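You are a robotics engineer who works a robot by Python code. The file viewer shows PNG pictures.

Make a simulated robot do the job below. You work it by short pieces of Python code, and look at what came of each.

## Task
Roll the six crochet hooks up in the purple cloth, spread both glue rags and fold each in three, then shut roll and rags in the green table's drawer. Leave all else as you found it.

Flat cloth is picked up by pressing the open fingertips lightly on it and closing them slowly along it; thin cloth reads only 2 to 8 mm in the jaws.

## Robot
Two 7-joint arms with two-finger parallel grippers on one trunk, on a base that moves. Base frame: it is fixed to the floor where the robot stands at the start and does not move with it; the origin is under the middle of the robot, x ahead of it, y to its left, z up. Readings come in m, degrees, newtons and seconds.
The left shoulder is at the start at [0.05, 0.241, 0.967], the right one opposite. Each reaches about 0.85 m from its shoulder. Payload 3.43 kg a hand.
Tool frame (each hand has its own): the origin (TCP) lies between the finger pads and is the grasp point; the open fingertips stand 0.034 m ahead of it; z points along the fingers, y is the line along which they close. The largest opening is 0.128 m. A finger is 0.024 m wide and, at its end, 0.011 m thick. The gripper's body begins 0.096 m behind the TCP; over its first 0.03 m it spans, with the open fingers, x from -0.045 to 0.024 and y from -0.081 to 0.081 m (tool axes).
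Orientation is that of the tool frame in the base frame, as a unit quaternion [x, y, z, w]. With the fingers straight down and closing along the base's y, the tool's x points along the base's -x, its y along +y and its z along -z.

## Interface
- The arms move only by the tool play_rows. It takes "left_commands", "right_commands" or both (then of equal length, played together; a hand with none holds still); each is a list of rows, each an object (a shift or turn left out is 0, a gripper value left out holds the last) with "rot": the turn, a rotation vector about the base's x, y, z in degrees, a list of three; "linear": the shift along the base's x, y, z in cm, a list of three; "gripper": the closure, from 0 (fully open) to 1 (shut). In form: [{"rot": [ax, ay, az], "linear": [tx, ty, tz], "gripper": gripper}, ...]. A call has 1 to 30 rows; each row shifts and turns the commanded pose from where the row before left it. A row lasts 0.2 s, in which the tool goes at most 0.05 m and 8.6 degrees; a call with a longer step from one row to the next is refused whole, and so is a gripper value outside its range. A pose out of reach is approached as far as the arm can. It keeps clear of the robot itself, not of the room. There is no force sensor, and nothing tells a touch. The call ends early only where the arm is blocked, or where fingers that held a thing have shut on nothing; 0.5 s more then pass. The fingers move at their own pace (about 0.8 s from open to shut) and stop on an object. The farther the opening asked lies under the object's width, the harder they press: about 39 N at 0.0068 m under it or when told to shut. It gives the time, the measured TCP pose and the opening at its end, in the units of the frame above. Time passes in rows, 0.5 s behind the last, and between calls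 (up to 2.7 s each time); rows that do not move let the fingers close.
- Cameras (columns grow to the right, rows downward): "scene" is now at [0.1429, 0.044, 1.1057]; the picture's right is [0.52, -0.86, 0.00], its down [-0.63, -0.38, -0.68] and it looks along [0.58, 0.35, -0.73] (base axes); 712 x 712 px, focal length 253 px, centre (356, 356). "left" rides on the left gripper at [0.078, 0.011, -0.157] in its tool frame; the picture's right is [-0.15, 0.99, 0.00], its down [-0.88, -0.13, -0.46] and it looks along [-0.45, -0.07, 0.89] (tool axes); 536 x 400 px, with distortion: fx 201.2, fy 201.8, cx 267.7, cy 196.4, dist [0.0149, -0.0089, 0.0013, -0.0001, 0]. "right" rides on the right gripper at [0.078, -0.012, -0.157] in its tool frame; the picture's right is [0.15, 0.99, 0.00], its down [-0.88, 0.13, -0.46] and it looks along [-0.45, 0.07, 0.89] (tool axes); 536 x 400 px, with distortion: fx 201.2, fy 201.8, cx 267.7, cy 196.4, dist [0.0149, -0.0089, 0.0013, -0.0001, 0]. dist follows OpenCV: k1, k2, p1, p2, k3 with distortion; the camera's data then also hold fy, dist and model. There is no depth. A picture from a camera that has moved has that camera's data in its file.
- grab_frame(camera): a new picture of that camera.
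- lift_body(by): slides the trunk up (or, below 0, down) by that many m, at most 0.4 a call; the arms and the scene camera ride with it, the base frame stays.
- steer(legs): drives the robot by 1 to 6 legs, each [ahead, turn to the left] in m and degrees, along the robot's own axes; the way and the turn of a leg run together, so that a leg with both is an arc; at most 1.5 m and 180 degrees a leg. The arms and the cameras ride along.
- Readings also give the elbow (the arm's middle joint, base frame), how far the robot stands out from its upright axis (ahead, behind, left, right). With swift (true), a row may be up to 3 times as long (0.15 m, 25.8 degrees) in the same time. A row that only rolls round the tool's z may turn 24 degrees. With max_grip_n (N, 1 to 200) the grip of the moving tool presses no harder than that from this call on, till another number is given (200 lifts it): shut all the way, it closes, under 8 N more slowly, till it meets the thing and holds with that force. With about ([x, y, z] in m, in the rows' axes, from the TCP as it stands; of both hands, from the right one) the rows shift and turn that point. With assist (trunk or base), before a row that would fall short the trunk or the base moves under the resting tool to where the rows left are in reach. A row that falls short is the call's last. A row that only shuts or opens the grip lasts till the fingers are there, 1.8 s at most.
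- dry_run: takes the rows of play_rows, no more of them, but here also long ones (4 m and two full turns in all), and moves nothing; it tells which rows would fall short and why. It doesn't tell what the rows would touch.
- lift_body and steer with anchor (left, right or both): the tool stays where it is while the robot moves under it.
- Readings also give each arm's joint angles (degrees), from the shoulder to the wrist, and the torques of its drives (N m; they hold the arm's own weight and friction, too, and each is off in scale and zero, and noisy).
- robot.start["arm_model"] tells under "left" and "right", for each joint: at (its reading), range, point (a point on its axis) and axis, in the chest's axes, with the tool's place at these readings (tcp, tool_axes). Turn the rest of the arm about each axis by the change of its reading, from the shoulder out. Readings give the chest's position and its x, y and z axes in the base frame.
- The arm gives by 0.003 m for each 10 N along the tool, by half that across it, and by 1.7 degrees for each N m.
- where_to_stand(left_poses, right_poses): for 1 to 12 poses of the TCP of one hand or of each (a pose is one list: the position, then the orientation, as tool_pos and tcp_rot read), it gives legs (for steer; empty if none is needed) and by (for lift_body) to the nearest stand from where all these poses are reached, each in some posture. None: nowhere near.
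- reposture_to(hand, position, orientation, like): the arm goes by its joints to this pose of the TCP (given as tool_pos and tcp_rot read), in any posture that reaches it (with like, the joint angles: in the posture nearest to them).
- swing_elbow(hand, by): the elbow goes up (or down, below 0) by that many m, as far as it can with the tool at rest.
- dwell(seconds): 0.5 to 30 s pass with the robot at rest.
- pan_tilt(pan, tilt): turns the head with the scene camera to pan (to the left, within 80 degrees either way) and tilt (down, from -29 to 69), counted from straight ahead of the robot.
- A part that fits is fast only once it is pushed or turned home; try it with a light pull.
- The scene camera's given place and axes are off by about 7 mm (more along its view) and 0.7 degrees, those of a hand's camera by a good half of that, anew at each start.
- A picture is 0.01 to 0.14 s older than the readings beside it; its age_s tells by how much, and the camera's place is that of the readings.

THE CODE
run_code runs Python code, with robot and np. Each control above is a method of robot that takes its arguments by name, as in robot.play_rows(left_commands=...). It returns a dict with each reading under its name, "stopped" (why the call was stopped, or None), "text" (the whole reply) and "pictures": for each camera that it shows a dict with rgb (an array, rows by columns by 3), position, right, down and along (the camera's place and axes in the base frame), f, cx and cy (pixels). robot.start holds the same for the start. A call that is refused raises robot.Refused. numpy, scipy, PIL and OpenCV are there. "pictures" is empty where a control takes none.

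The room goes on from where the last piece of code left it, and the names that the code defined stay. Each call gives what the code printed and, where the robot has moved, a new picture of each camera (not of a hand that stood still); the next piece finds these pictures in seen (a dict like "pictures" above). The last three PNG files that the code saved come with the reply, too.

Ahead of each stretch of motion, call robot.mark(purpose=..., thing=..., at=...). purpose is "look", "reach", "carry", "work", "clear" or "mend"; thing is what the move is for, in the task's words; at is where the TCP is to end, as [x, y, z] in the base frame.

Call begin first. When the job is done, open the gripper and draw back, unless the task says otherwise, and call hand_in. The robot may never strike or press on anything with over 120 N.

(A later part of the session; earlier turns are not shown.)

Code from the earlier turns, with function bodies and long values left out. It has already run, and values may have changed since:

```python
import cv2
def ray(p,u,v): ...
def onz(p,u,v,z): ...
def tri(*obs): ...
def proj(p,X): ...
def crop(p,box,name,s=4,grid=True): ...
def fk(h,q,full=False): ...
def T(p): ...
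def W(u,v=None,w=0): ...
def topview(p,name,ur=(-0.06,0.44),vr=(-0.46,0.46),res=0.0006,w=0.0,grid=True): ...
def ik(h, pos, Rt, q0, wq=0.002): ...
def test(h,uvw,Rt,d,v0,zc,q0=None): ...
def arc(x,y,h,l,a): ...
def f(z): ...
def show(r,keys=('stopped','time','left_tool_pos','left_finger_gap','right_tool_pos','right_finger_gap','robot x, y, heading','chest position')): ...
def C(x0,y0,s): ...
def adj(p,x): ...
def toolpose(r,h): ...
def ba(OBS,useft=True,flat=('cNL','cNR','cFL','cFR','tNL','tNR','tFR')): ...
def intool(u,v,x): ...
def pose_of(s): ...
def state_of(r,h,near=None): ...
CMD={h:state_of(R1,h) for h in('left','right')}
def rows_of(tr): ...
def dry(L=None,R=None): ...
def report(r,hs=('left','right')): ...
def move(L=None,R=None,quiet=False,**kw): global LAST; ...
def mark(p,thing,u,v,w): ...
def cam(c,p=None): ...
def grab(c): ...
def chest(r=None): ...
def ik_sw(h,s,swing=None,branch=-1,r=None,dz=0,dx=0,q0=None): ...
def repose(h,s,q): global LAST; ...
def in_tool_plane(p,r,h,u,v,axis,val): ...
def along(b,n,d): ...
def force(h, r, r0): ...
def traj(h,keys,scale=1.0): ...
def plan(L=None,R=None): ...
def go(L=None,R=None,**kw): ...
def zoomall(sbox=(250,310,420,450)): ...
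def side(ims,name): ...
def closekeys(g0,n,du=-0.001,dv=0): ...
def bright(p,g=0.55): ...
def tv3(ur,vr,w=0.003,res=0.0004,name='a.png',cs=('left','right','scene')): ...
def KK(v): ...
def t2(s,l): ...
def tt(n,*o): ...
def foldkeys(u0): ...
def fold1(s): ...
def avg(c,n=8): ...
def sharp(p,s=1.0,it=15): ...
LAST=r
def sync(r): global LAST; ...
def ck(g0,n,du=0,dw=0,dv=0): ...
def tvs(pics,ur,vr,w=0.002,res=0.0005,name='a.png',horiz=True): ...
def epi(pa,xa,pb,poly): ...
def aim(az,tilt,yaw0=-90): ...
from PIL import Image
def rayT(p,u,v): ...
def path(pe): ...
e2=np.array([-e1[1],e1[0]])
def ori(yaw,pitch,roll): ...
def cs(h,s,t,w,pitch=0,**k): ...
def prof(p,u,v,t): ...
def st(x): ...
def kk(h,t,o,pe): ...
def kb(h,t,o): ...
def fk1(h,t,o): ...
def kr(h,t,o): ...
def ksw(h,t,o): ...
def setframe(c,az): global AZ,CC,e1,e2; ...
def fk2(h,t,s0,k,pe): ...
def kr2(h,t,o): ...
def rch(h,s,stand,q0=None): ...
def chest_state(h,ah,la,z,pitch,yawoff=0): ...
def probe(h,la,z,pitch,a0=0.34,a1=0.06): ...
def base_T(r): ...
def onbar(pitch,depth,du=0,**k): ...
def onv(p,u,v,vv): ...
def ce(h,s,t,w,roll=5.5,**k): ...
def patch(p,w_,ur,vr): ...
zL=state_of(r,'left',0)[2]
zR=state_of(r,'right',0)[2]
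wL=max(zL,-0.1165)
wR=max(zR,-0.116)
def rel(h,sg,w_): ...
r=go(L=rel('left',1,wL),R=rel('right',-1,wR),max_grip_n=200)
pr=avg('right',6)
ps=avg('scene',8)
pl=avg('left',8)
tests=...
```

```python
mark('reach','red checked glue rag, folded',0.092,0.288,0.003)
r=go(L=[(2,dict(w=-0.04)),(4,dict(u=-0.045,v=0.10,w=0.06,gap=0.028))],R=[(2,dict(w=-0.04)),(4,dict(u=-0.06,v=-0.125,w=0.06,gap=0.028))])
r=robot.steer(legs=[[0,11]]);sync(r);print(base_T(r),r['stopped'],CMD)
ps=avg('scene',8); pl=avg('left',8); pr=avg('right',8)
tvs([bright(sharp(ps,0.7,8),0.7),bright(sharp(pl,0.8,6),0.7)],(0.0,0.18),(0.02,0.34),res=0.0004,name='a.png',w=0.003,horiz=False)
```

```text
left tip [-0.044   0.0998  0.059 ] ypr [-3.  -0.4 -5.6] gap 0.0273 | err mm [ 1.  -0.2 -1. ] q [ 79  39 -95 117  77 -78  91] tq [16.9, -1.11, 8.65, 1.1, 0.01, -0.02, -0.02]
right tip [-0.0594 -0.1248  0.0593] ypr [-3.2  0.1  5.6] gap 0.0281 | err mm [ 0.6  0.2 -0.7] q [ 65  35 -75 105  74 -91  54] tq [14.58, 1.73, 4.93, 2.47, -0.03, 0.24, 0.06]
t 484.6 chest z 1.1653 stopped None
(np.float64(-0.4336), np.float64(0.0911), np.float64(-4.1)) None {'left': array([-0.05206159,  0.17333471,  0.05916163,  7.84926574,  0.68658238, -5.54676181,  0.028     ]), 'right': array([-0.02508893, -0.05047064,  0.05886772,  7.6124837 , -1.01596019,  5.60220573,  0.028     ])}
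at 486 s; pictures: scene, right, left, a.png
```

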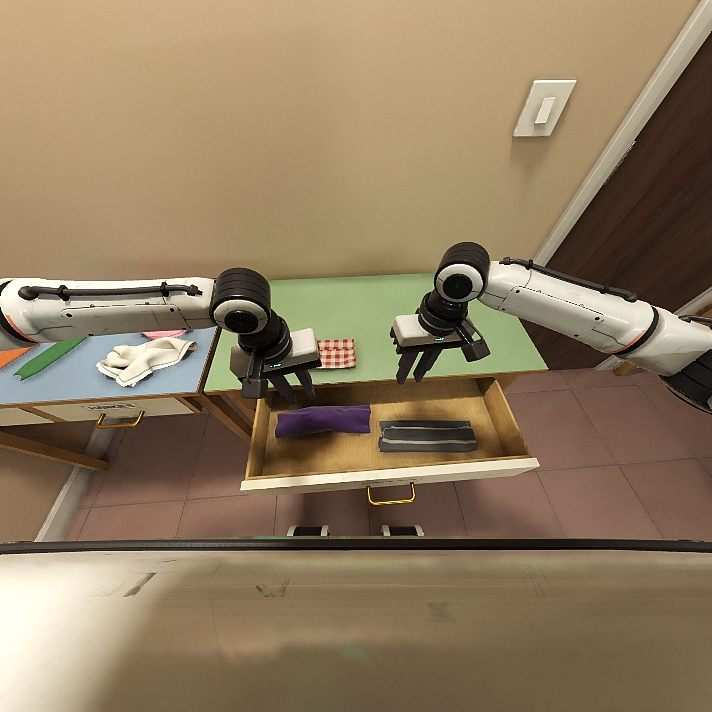

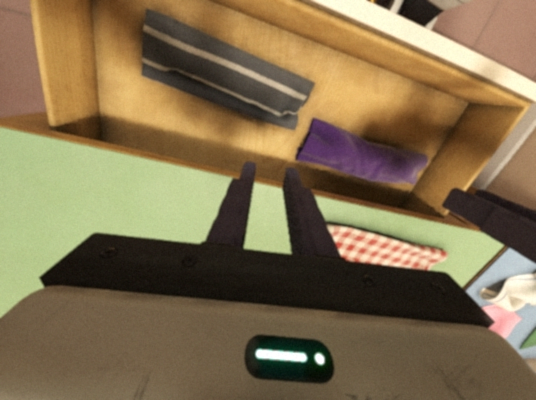

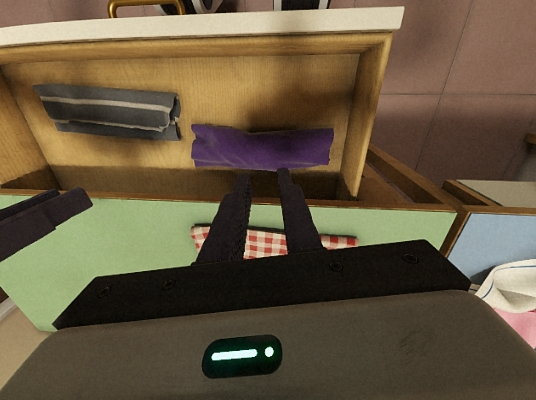

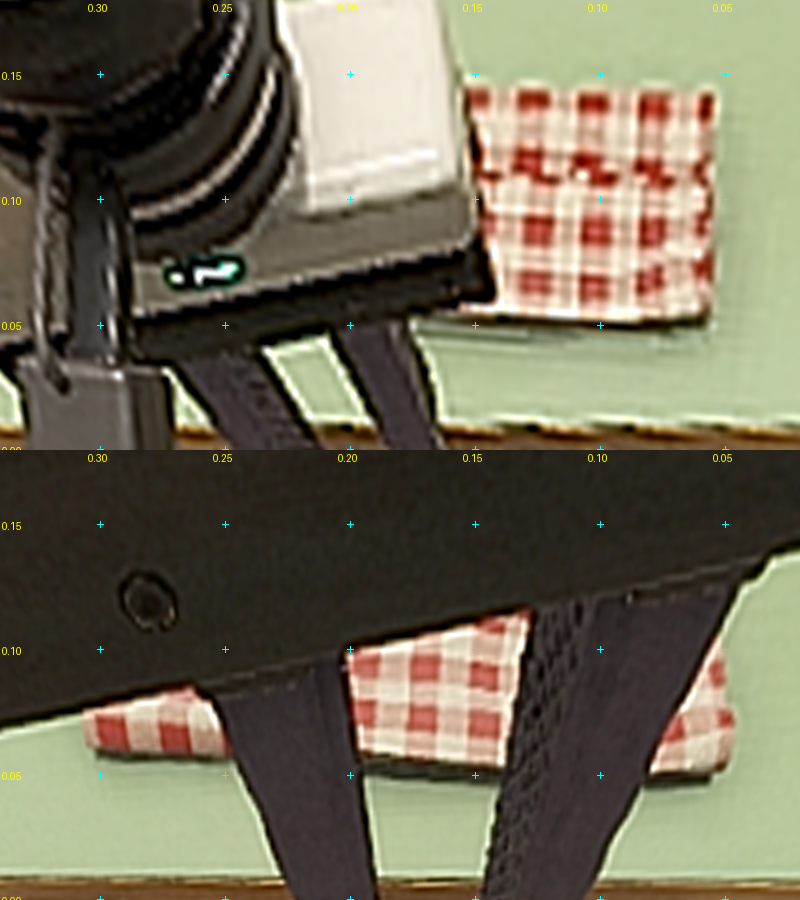

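```python
setframe((0.091,0.1785),-2.0)
r=go(L=[(5,ce('left',-0.03,0.095,0.05)),(3,ce('left',0,0.111,0.028))],R=[(5,ce('right',-0.03,-0.135,0.05)),(3,ce('right',0,-0.111,0.028))])
ps=avg('scene',8); pl=avg('left',8); pr=avg('right',8)
tvs([bright(sharp(ps,0.7,8),0.7),bright(sharp(pl,0.8,6),0.7),bright(sharp(pr,1.2,10),0.7)],(0.02,0.17),(0.02,0.34),res=0.0004,name='a.png',w=0.003,horiz=False)
crop(bright(sharp(pl,0.8,8),0.6),(190,115,330,245),'b.png',s=6)
crop(bright(sharp(pr,1.2,14),0.6),(210,110,350,240),'c.png',s=6)
```

```text
left tip [0.0952 0.29   0.0275] ypr [-1.9 -0.3 -5.5] gap 0.0273 | err mm [ 0.3  0.6 -0.5] q [ 78  43 -94  83  87 -74  42] tq [19.84, 0.19, 8.69, 0.54, -0.12, 0.14, -0.02]
right tip [0.0868 0.0684 0.0278] ypr [-2.1 -0.   5.4] gap 0.0281 | err mm [-0.3  0.8 -0.2] q [ 68   5 -76  62  69 -86  52] tq [18.25, -1.06, 4.15, 2.83, -0.1, 0.21, 0.16]
t 487.8 chest z 1.1647 stopped None
at 488 s; pictures: scene, right, left, a.png, b.png, c.png
```

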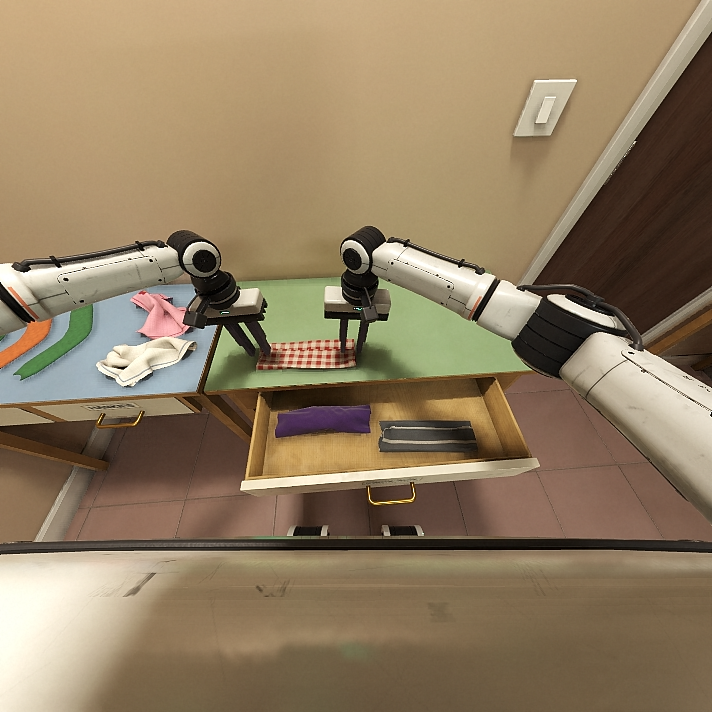

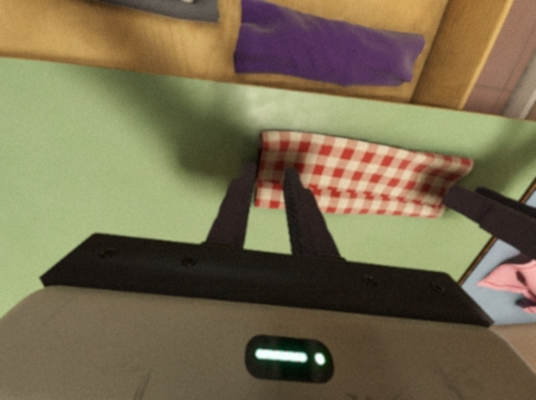

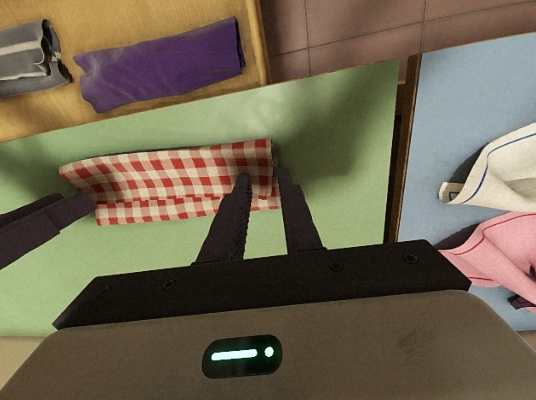

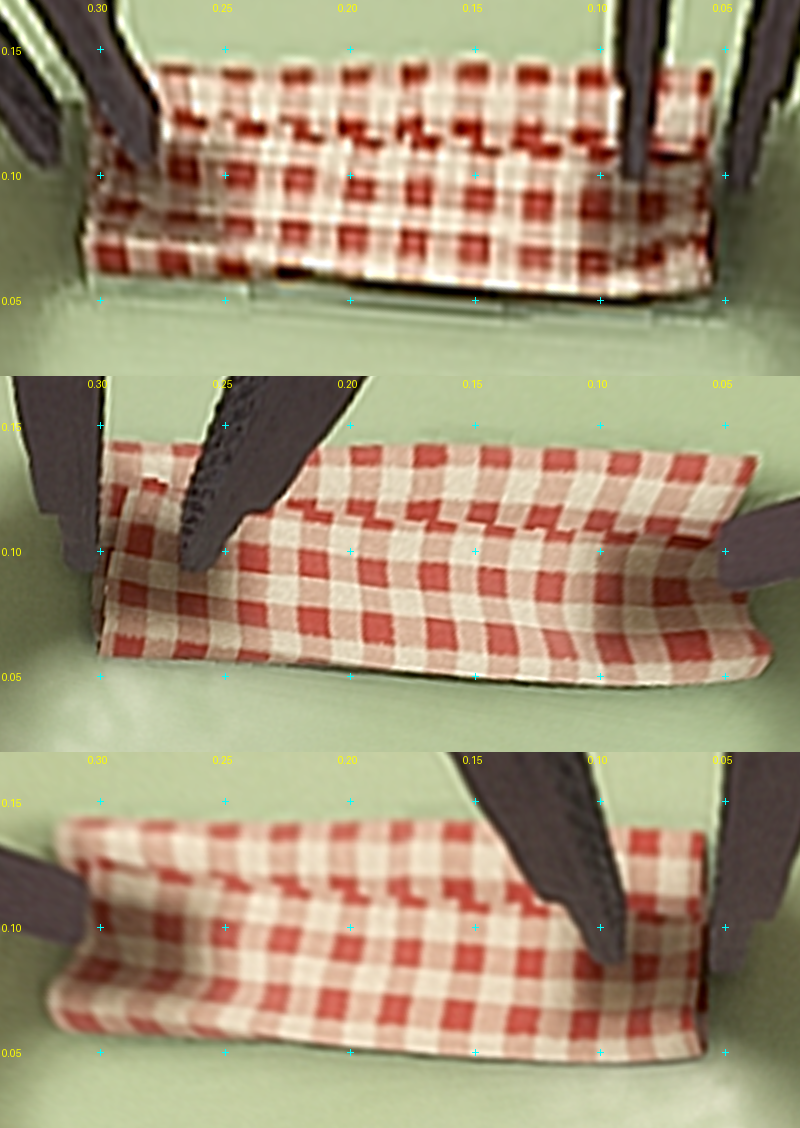

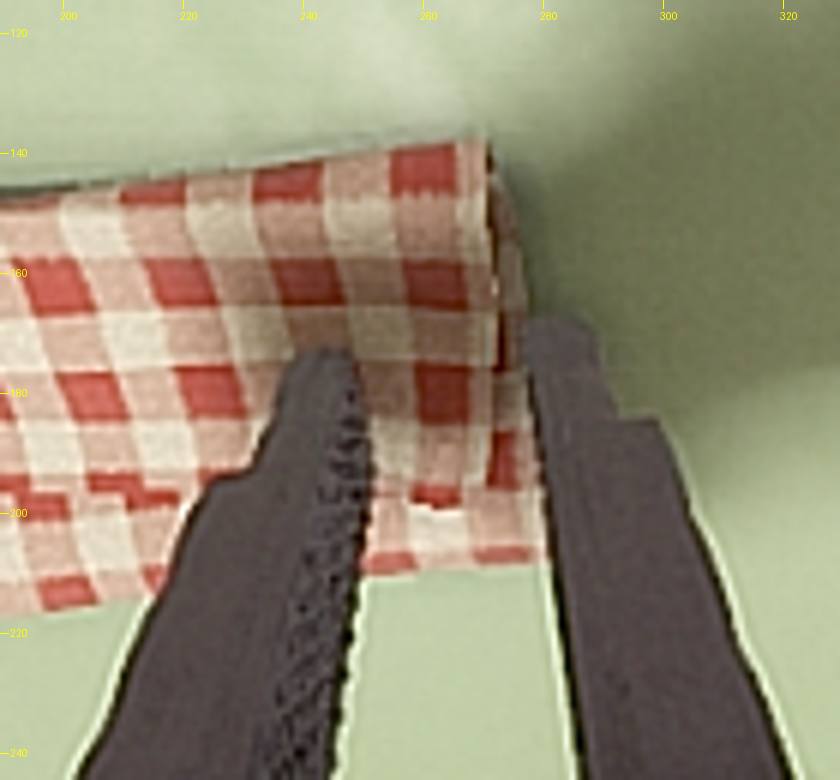

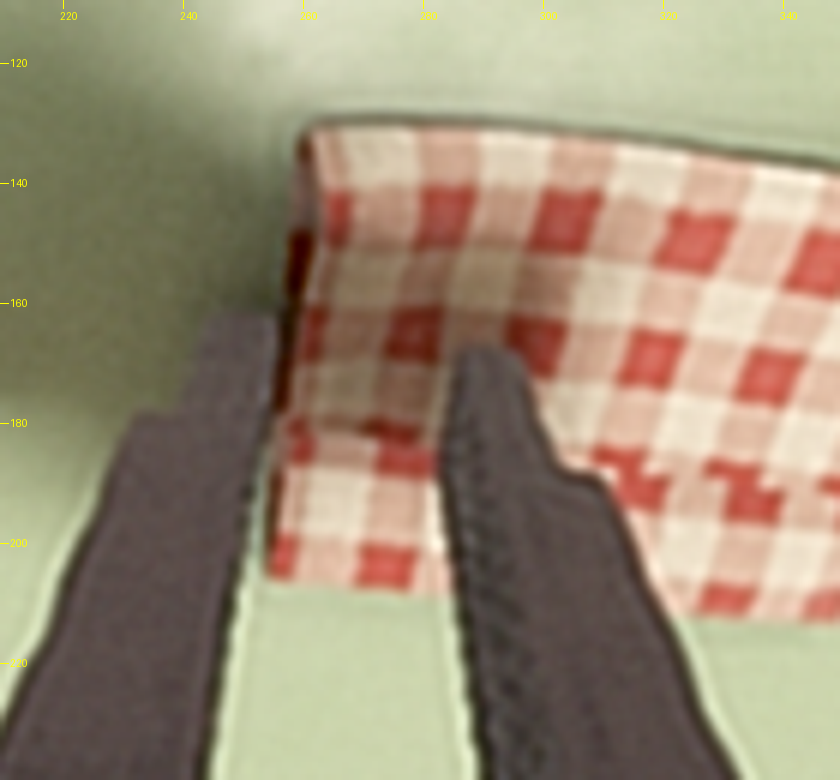

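```python
KL=[(4,ce('left',0,0.1110,0.0005,gap=0.031)),(1,{})]+ck(0.031,7,-0.0014*e2[0],0,-0.0014*e2[1])
KR=[(4,ce('right',-0.001,-0.1120,0.0005)),(1,{})]+ck(0.028,7,0.0014*e2[0],0,0.0014*e2[1])
r=go(L=KL,R=KR,max_grip_n=12)
if min(r['left_finger_gap'],r['right_finger_gap'])>0.0035:
    mark('carry','red checked glue rag, folded',-0.135,0.245,-0.115)
    r=go(L=[(2,ce('left',0,0.102,0.010)),(3,ce('left',-0.012,0.104,0.042))],R=[(2,ce('right',0,-0.103,0.010)),(3,ce('right',-0.012,-0.105,0.042))])
ps=avg('scene',6); pl=avg('left',6); pr=avg('right',6)
crop(bright(sharp(ps,0.7,8),0.7),(240,320,380,390),'a.png',s=8)
crop(bright(sharp(pl,0.8,8),0.6),(50,115,330,255),'b.png',s=4)
crop(bright(sharp(pr,1.2,14),0.6),(210,110,490,250),'c.png',s=4)
```

```text
left tip [0.0946 0.2788 0.0027] ypr [-2.2  0.1 -5.7] gap 0.0062 | err mm [ 0.  -0.8  2.2] q [ 76  41 -94  81  85 -71  43] tq [17.18, 0.53, 7.12, -0.02, -0.15, -0.05, -0.08]
right tip [0.0874 0.0765 0.0055] ypr [-1.8  0.5  5.4] gap 0.0057 | err mm [1.  0.1 5. ] q [ 66   3 -76  59  67 -83  51] tq [13.36, -2.88, 2.6, 1.81, 0.26, 0.14, 0.04]
t 491.4 chest z 1.1648 stopped None
left tip [0.0818 0.2816 0.0425] ypr [-2.1 -0.1 -5.9] gap 0.0062 | err mm [-0.8 -1.3  0.5] q [ 79  44 -92  88  86 -75  45] tq [19.73, 1.77, 8.33, -1.51, -0.69, -1.07, -0.12]
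right tip [0.0751 0.0759 0.0428] ypr [-1.9  0.2  6. ] gap 0.0039 | err mm [-0.2  2.   0.8] q [ 69   6 -76  67  70 -87  56] tq [18.85, 0.93, 4.12, 1.47, -0.4, -0.57, 0.01]
t 492.7 chest z 1.1646 stopped None
at 493 s; pictures: scene, right, left, a.png, b.png, c.png
```

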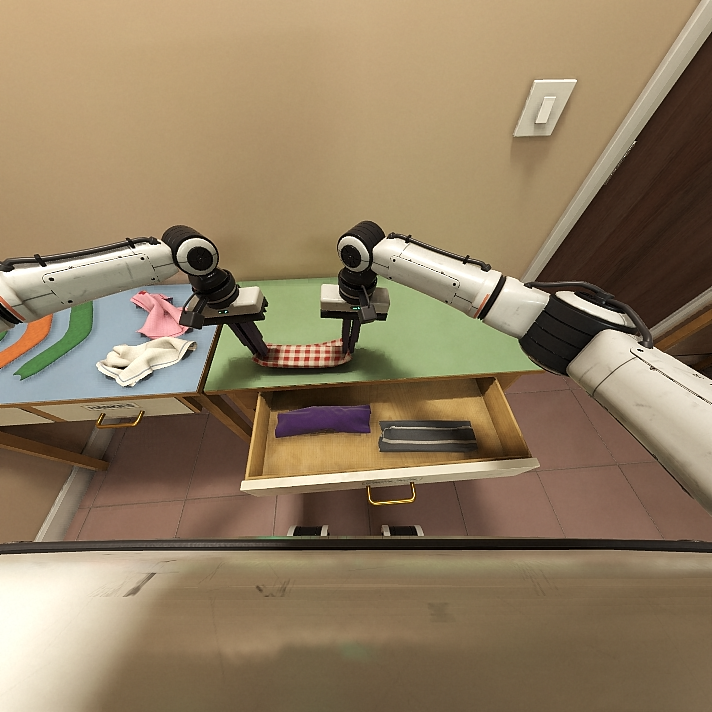

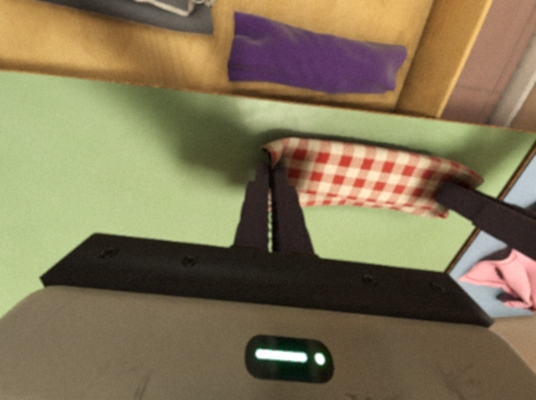

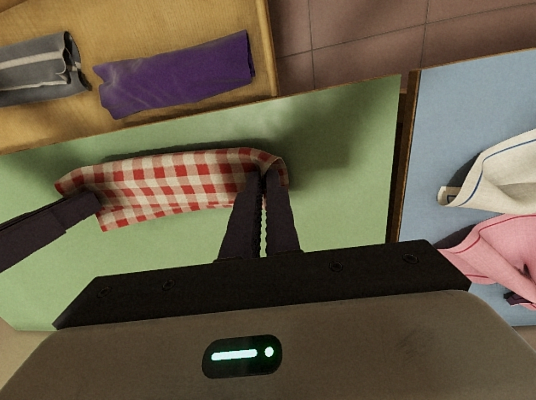

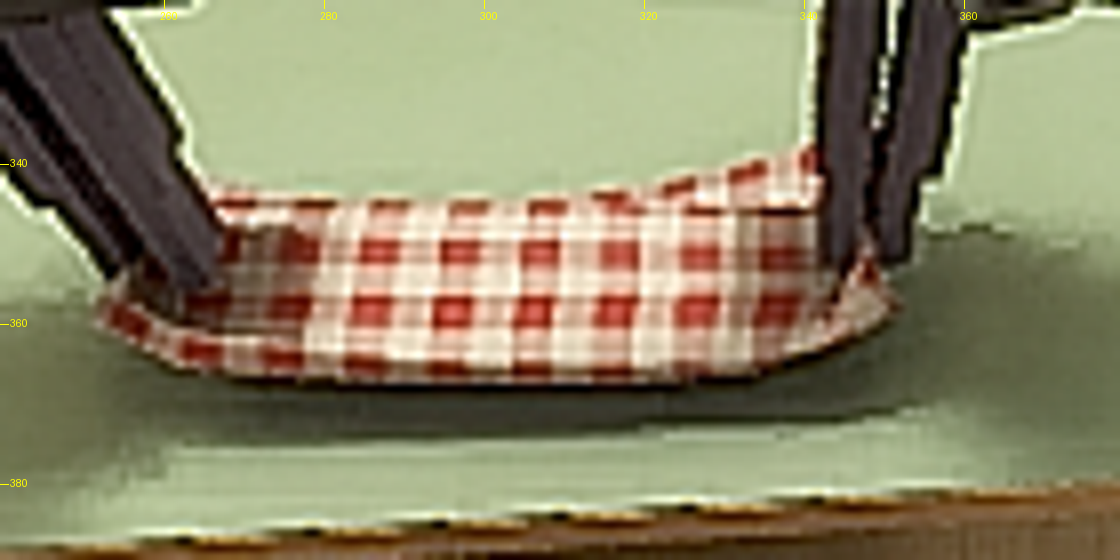

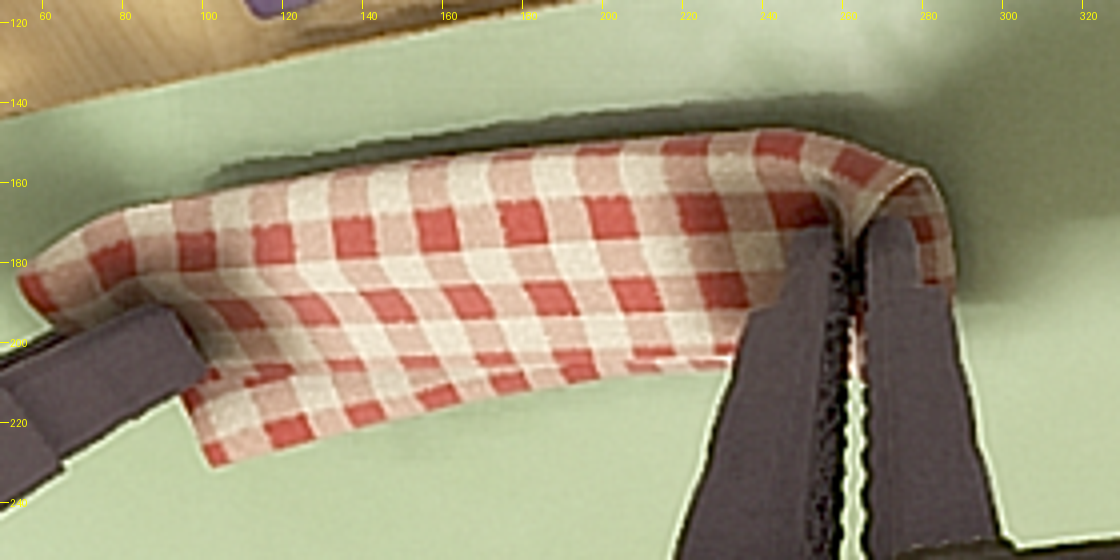

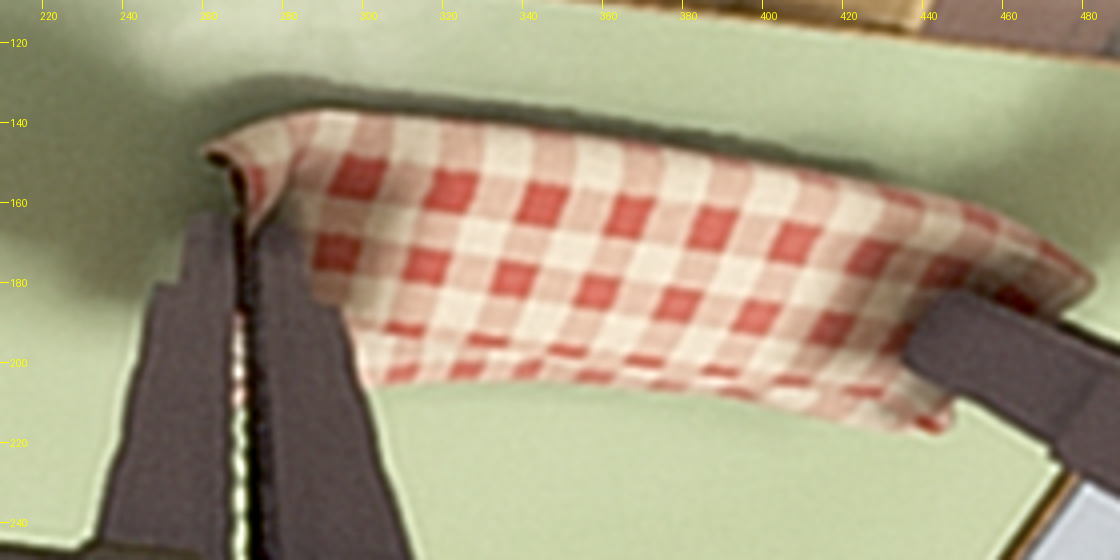

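```python
print('near',epi(ps,(300,367),pl,[(100,166),(160,154),(240,146)]),'far',epi(ps,(300,344.5),pl,[(130,221),(180,209),(230,205)]))
KL=[];KR=[]
for n,c,az,w_,rl in [(3,(0.03,0.168),-1.5,0.068,4),(4,(-0.09,0.146),-1,0.06,1),(3,(-0.116,0.142),-1,0.0,0),(4,(-0.118,0.142),-1,-0.06,0)]:
    setframe(c,az);KL.append((n,ce('left',0,0.1025,w_,rl)));KR.append((n,ce('right',0,-0.1030,w_,5.5)))
r=go(L=KL,R=KR)
ps=avg('scene',6); pl=avg('left',6); pr=avg('right',6)
crop(bright(sharp(ps,0.7,8),0.7),(230,385,410,500),'a.png',s=6)
crop(bright(sharp(pl,0.8,8),0.6),(50,95,350,265),'b.png',s=4)
crop(bright(sharp(pr,1.2,14),0.6),(200,90,500,260),'c.png',s=4)
```

```text
near (array([0.0406, 0.1896, 0.0325]), [0.0, 0.0]) far (array([0.1101, 0.1933, 0.0304]), [0.0, 0.0])
left tip [-0.1176  0.2442 -0.0602] ypr [-1.   0.  -0.4] gap 0.0060 | err mm [-1.4 -0.3 -0.2] q [  66   46 -107  120   57  -71   86] tq [13.03, 1.47, 5.89, 2.02, -0.23, -0.81, -0.1]
right tip [-0.1198  0.0399 -0.0599] ypr [-1.  -0.1  5.7] gap 0.0036 | err mm [0.  0.8 0.1] q [ 51  25 -88 108  53 -82  80] tq [12.95, 0.04, 3.92, 3.09, -0.17, -0.27, 0.05]
t 496.1 chest z 1.1652 stopped None
at 496 s; pictures: scene, right, left, a.png, b.png, c.png
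```

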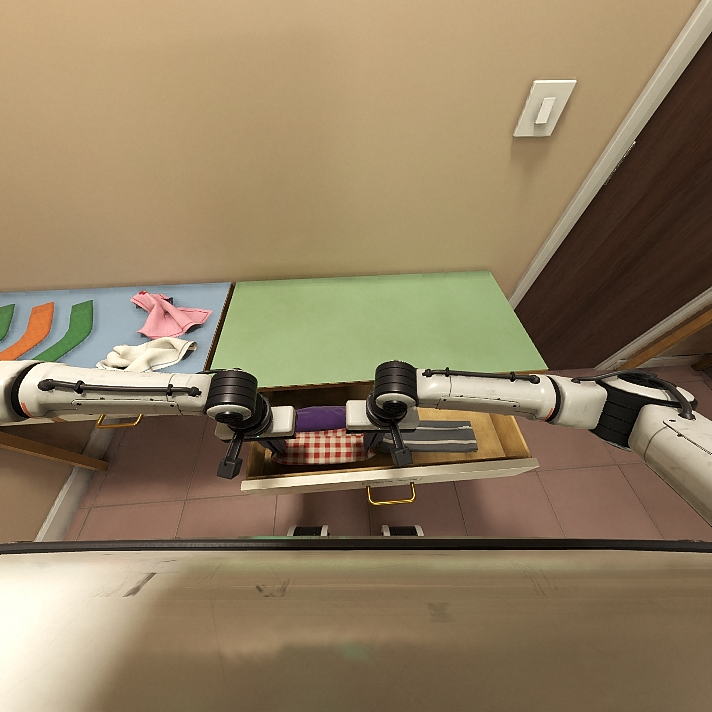

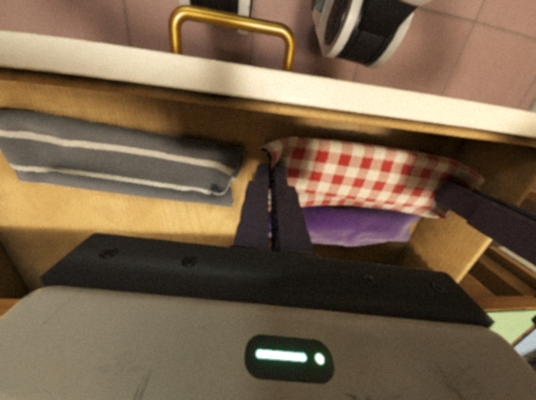

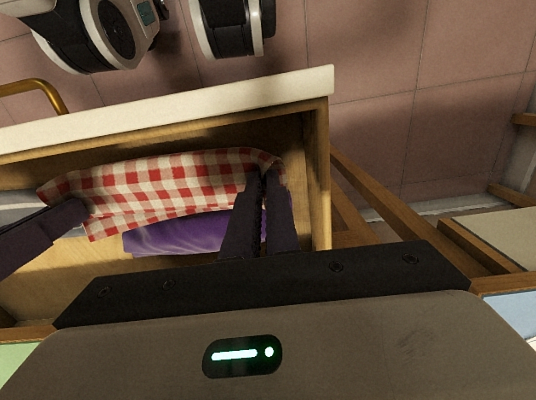

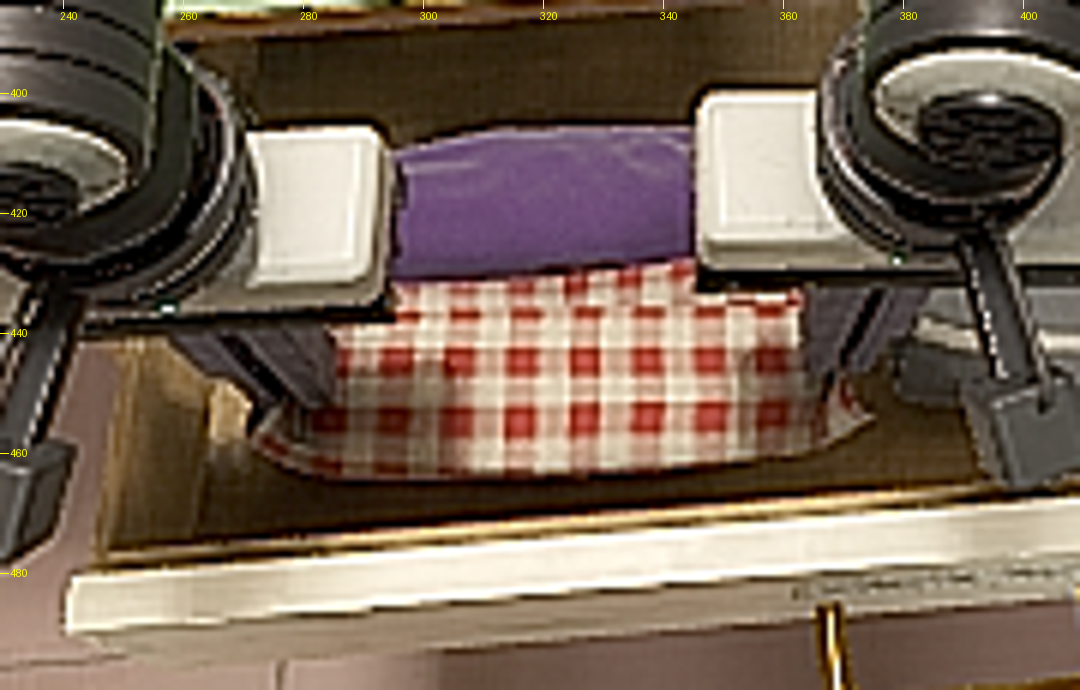

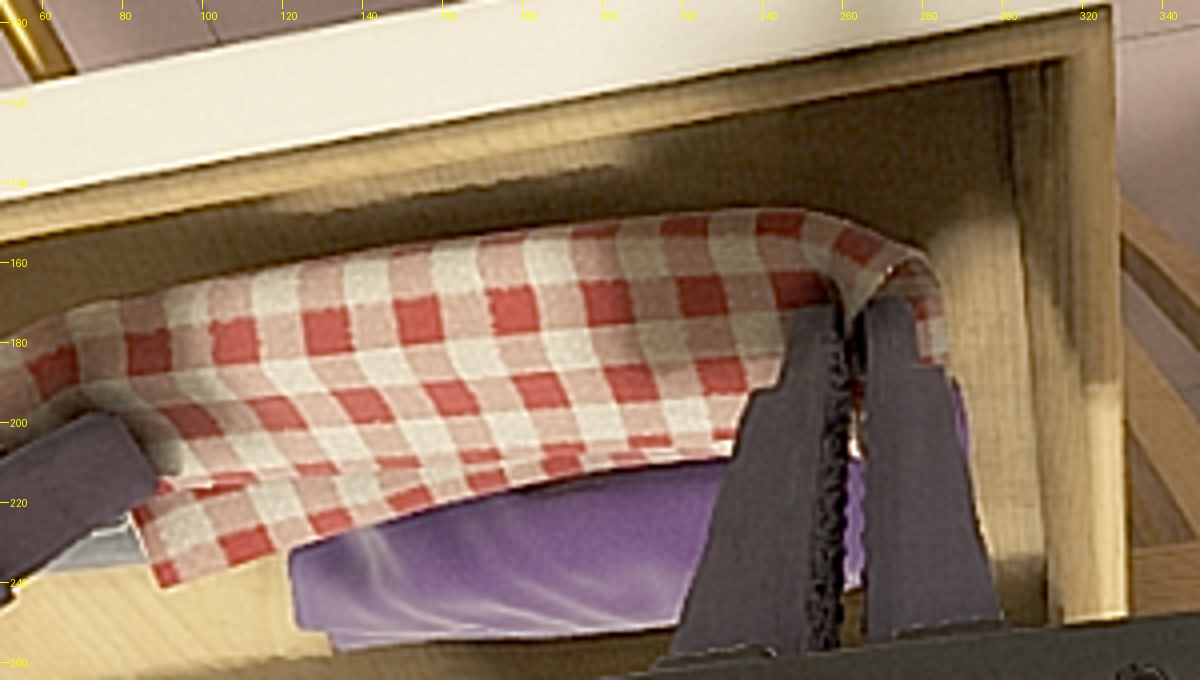

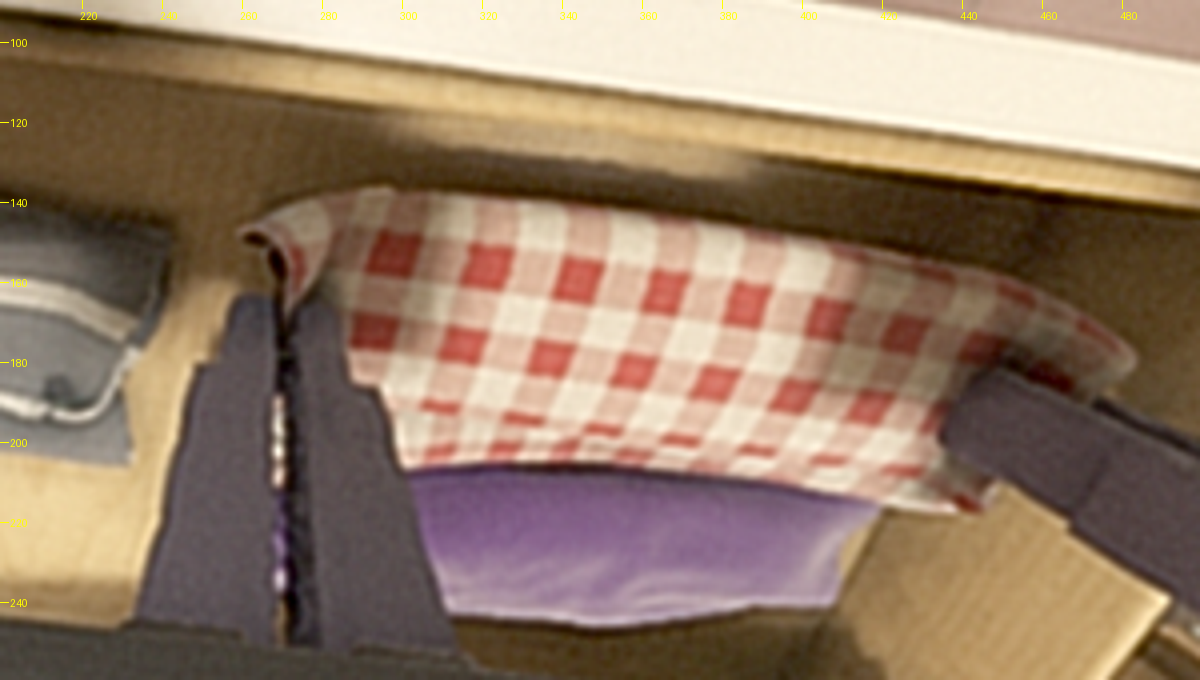

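```python
KL=[];KR=[]
for n,c,w_ in [(3,(-0.122,0.141),-0.093),(4,(-0.134,0.141),-0.1152)]:
    setframe(c,-1);KL.append((n,ce('left',0,0.1025,w_,0)));KR.append((n,ce('right',0,-0.1030,w_,5.5)))
r=go(L=KL,R=KR)
mark('clear','red checked glue rag, folded',-0.13,0.243,-0.085)
r=go(L=[(4,ce('left',0,0.1025,-0.1135,0,gap=0.018)),(2,{}),(4,ce('left',0,0.103,-0.078,0))],R=[(4,ce('right',0,-0.108,-0.1135,5.5,gap=0.018)),(2,{}),(4,ce('right',0,-0.110,-0.078,5.5))],max_grip_n=200)
ps=avg('scene',6); pl=avg('left',6); pr=avg('right',6)
crop(bright(sharp(ps,0.7,8),0.6),(230,385,410,500),'a.png',s=6)
crop(bright(sharp(pl,0.8,8),0.5),(50,95,350,265),'b.png',s=4)
crop(bright(sharp(pr,1.2,14),0.5),(200,90,500,260),'c.png',s=4)
```

```text
left tip [-0.1321  0.2433 -0.1146] ypr [-1.   0.2 -0.2] gap 0.0062 | err mm [ 0.2 -0.2  0.6] q [  59   43 -109  114   50  -66   87] tq [10.51, 1.41, 4.5, 3.32, -0.01, -0.57, 0.0]
right tip [-0.1359  0.0399 -0.1118] ypr [-1.  -0.1  5.9] gap 0.0036 | err mm [-0.1  1.9  3.4] q [ 46  24 -91 104  47 -76  79] tq [9.77, 2.21, 2.65, 1.88, -0.53, -0.05, 0.11]
t 498.0 chest z 1.1653 stopped None
left tip [-0.1319  0.2443 -0.0778] ypr [-1.   0.2 -0.2] gap 0.0172 | err mm [0.3 0.3 0.2] q [  64   45 -108  120   53  -70   88] tq [12.91, 0.5, 6.66, 3.13, 0.0, -0.1, -0.13]
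right tip [-0.1351  0.0307 -0.0782] ypr [-1.1 -0.   5.5] gap 0.0185 | err mm [ 0.8 -0.3 -0.2] q [ 49  27 -90 109  50 -80  81] tq [11.29, -1.05, 4.05, 3.66, 0.01, 0.21, 0.06]
t 505.1 chest z 1.1655 stopped None
at 505 s; pictures: scene, right, left, a.png, b.png, c.png
```

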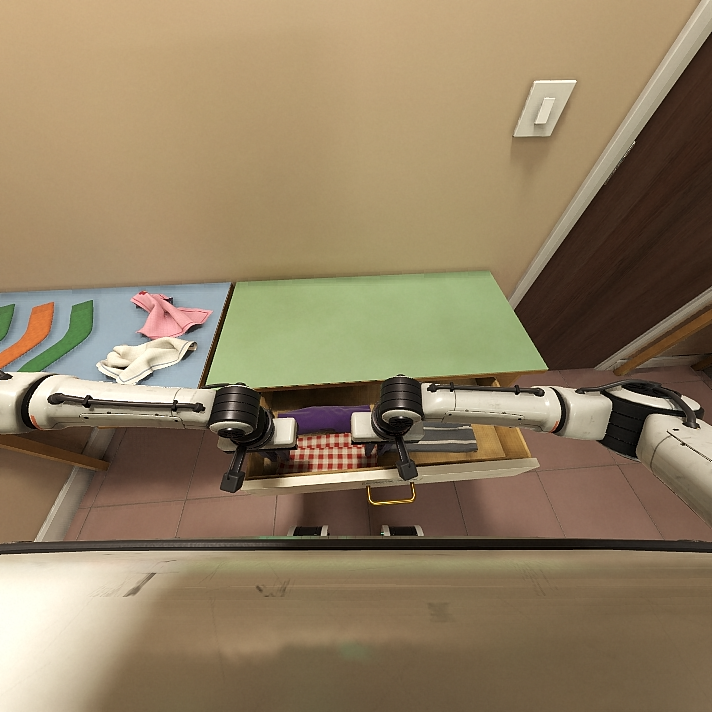

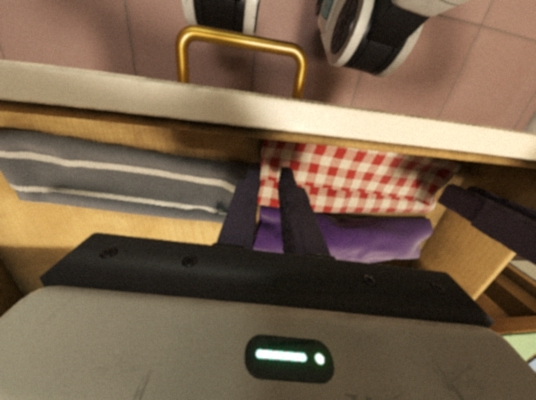

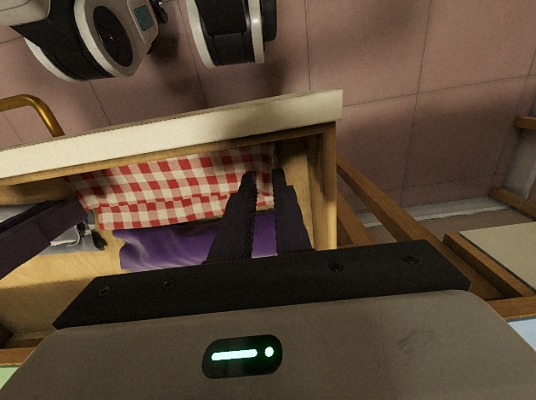

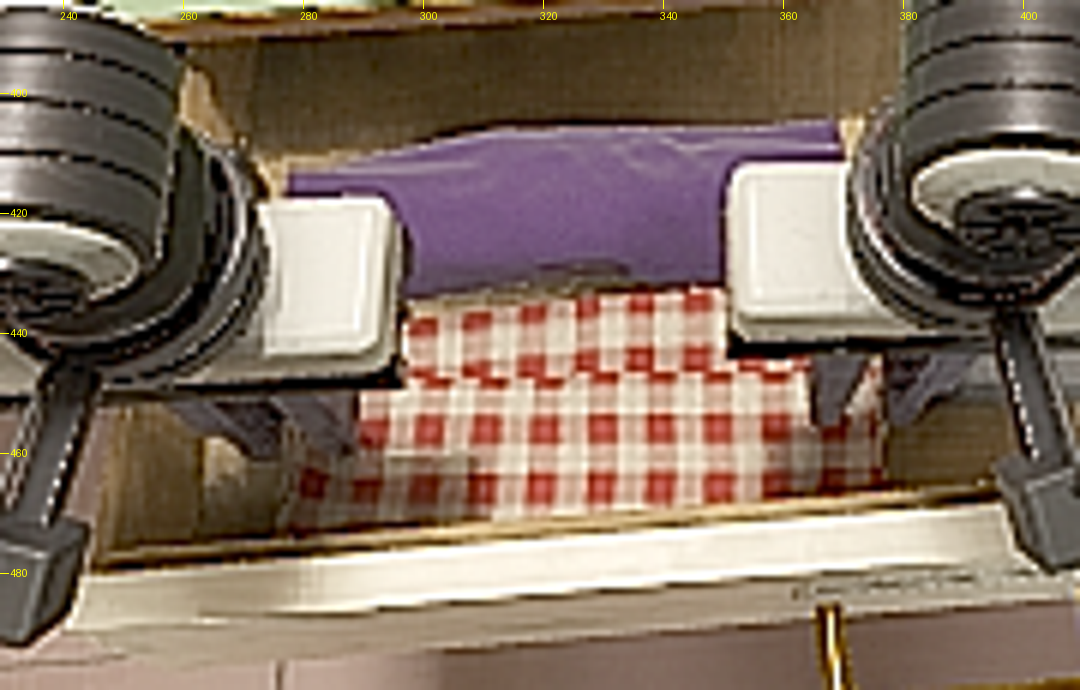

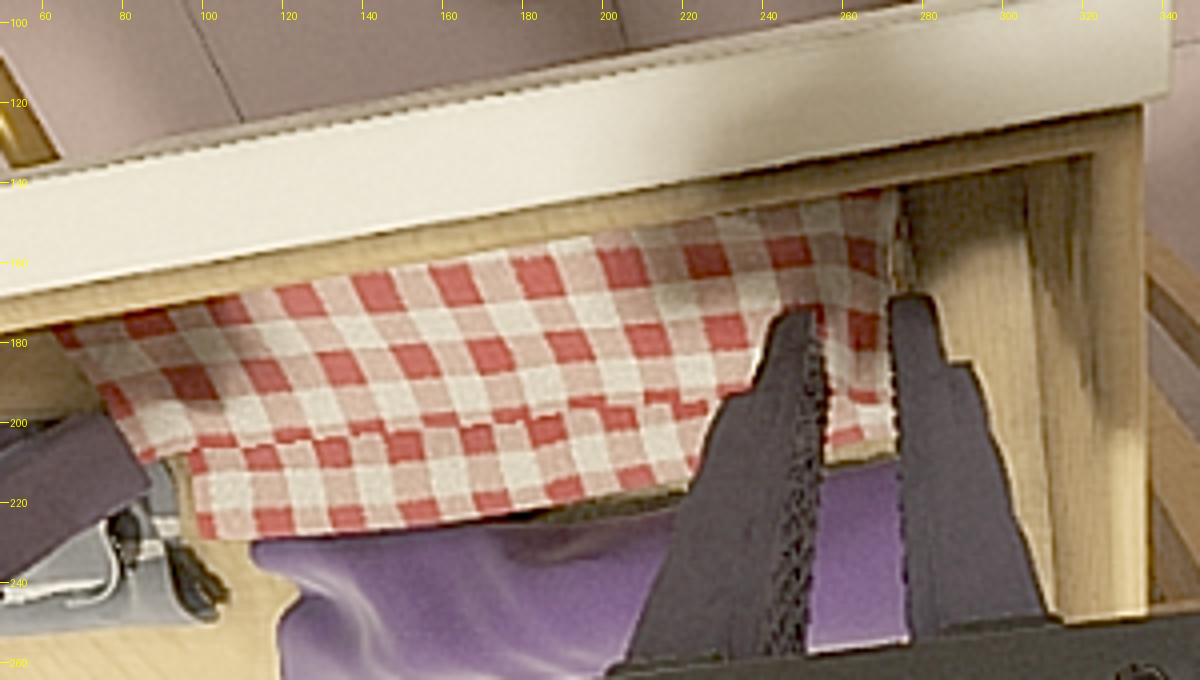

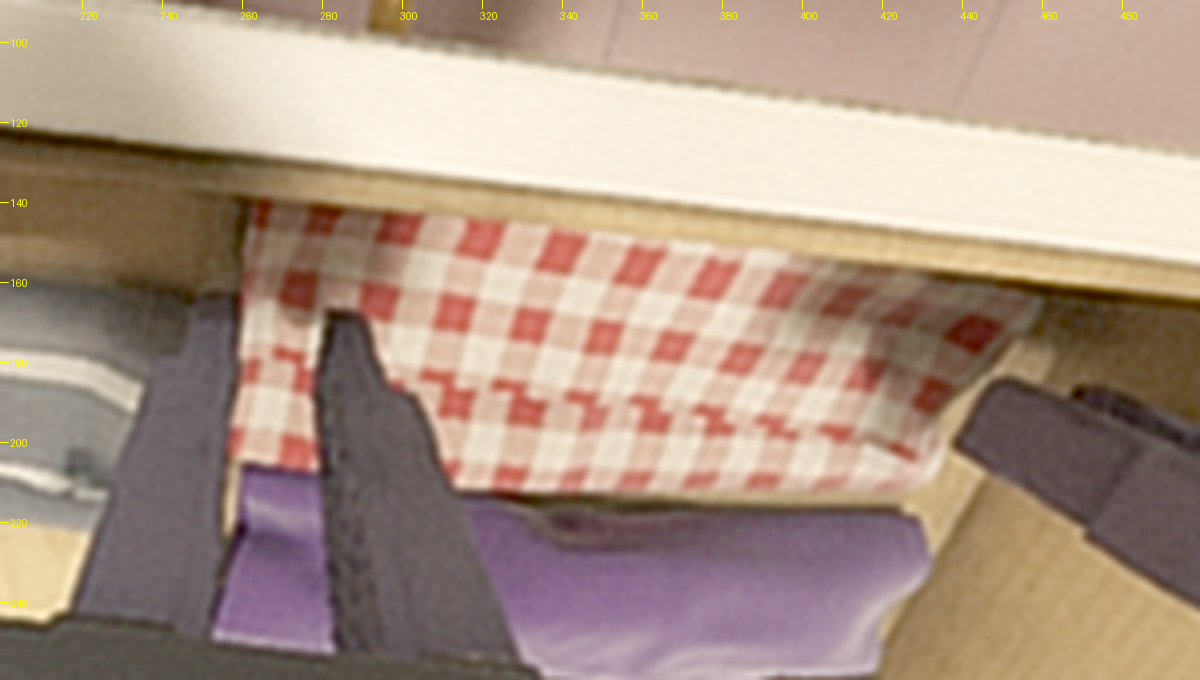

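```python
mark('reach',"green table's drawer: handle",-0.24,0.0,-0.11)
KL=[(3,dict(w=-0.01,v=0.24)),(3,dict(u=-0.09,v=0.235,w=0.05,gap=0.06)),(3,dict(u=-0.05,v=0.235,w=0.08,gap=0.128))]
KR=[(3,dict(w=-0.01)),(4,dict(u=-0.16,v=-0.01,w=0.025,yaw=25,roll=3,gap=0.022)),(9,dict(u=-0.232,v=0.0,w=0.008,yaw=88,pitch=0,roll=0))]
r=go(L=KL,R=KR)
ps=avg('scene',10); pl=avg('left',10); pr=avg('right',8)
crop(bright(sharp(ps,0.7,8),0.6),(235,375,545,515),'a.png',s=5)
crop(bright(sharp(pl,0.8,8),0.55),(0,50,330,220),'b.png',s=5)
Image.fromarray(bright(sharp(pr,1.2,10),0.7)['rgb']).resize((1072,800),Image.LANCZOS).save('c.png')
```

```text
left tip [-0.0505  0.2347  0.0802] ypr [-0.9 -0.  -0. ] gap 0.1279 | err mm [-0.5 -0.3  0.2] q [ 82  46 -94 119  81 -84  77] tq [15.77, -0.4, 8.19, 0.7, -0.12, -0.04, -0.05]
right tip [-0.2314  0.0005  0.0078] ypr [87.8  0.2 -0. ] gap 0.0213 | err mm [ 0.6  0.5 -0.2] q [  65   27 -103  135   57  -90   19] tq [11.16, -0.67, 3.76, 3.57, -0.02, 0.03, 0.15]
t 508.7 chest z 1.166 stopped None
at 509 s; pictures: scene, right, left, a.png, b.png, c.png
```

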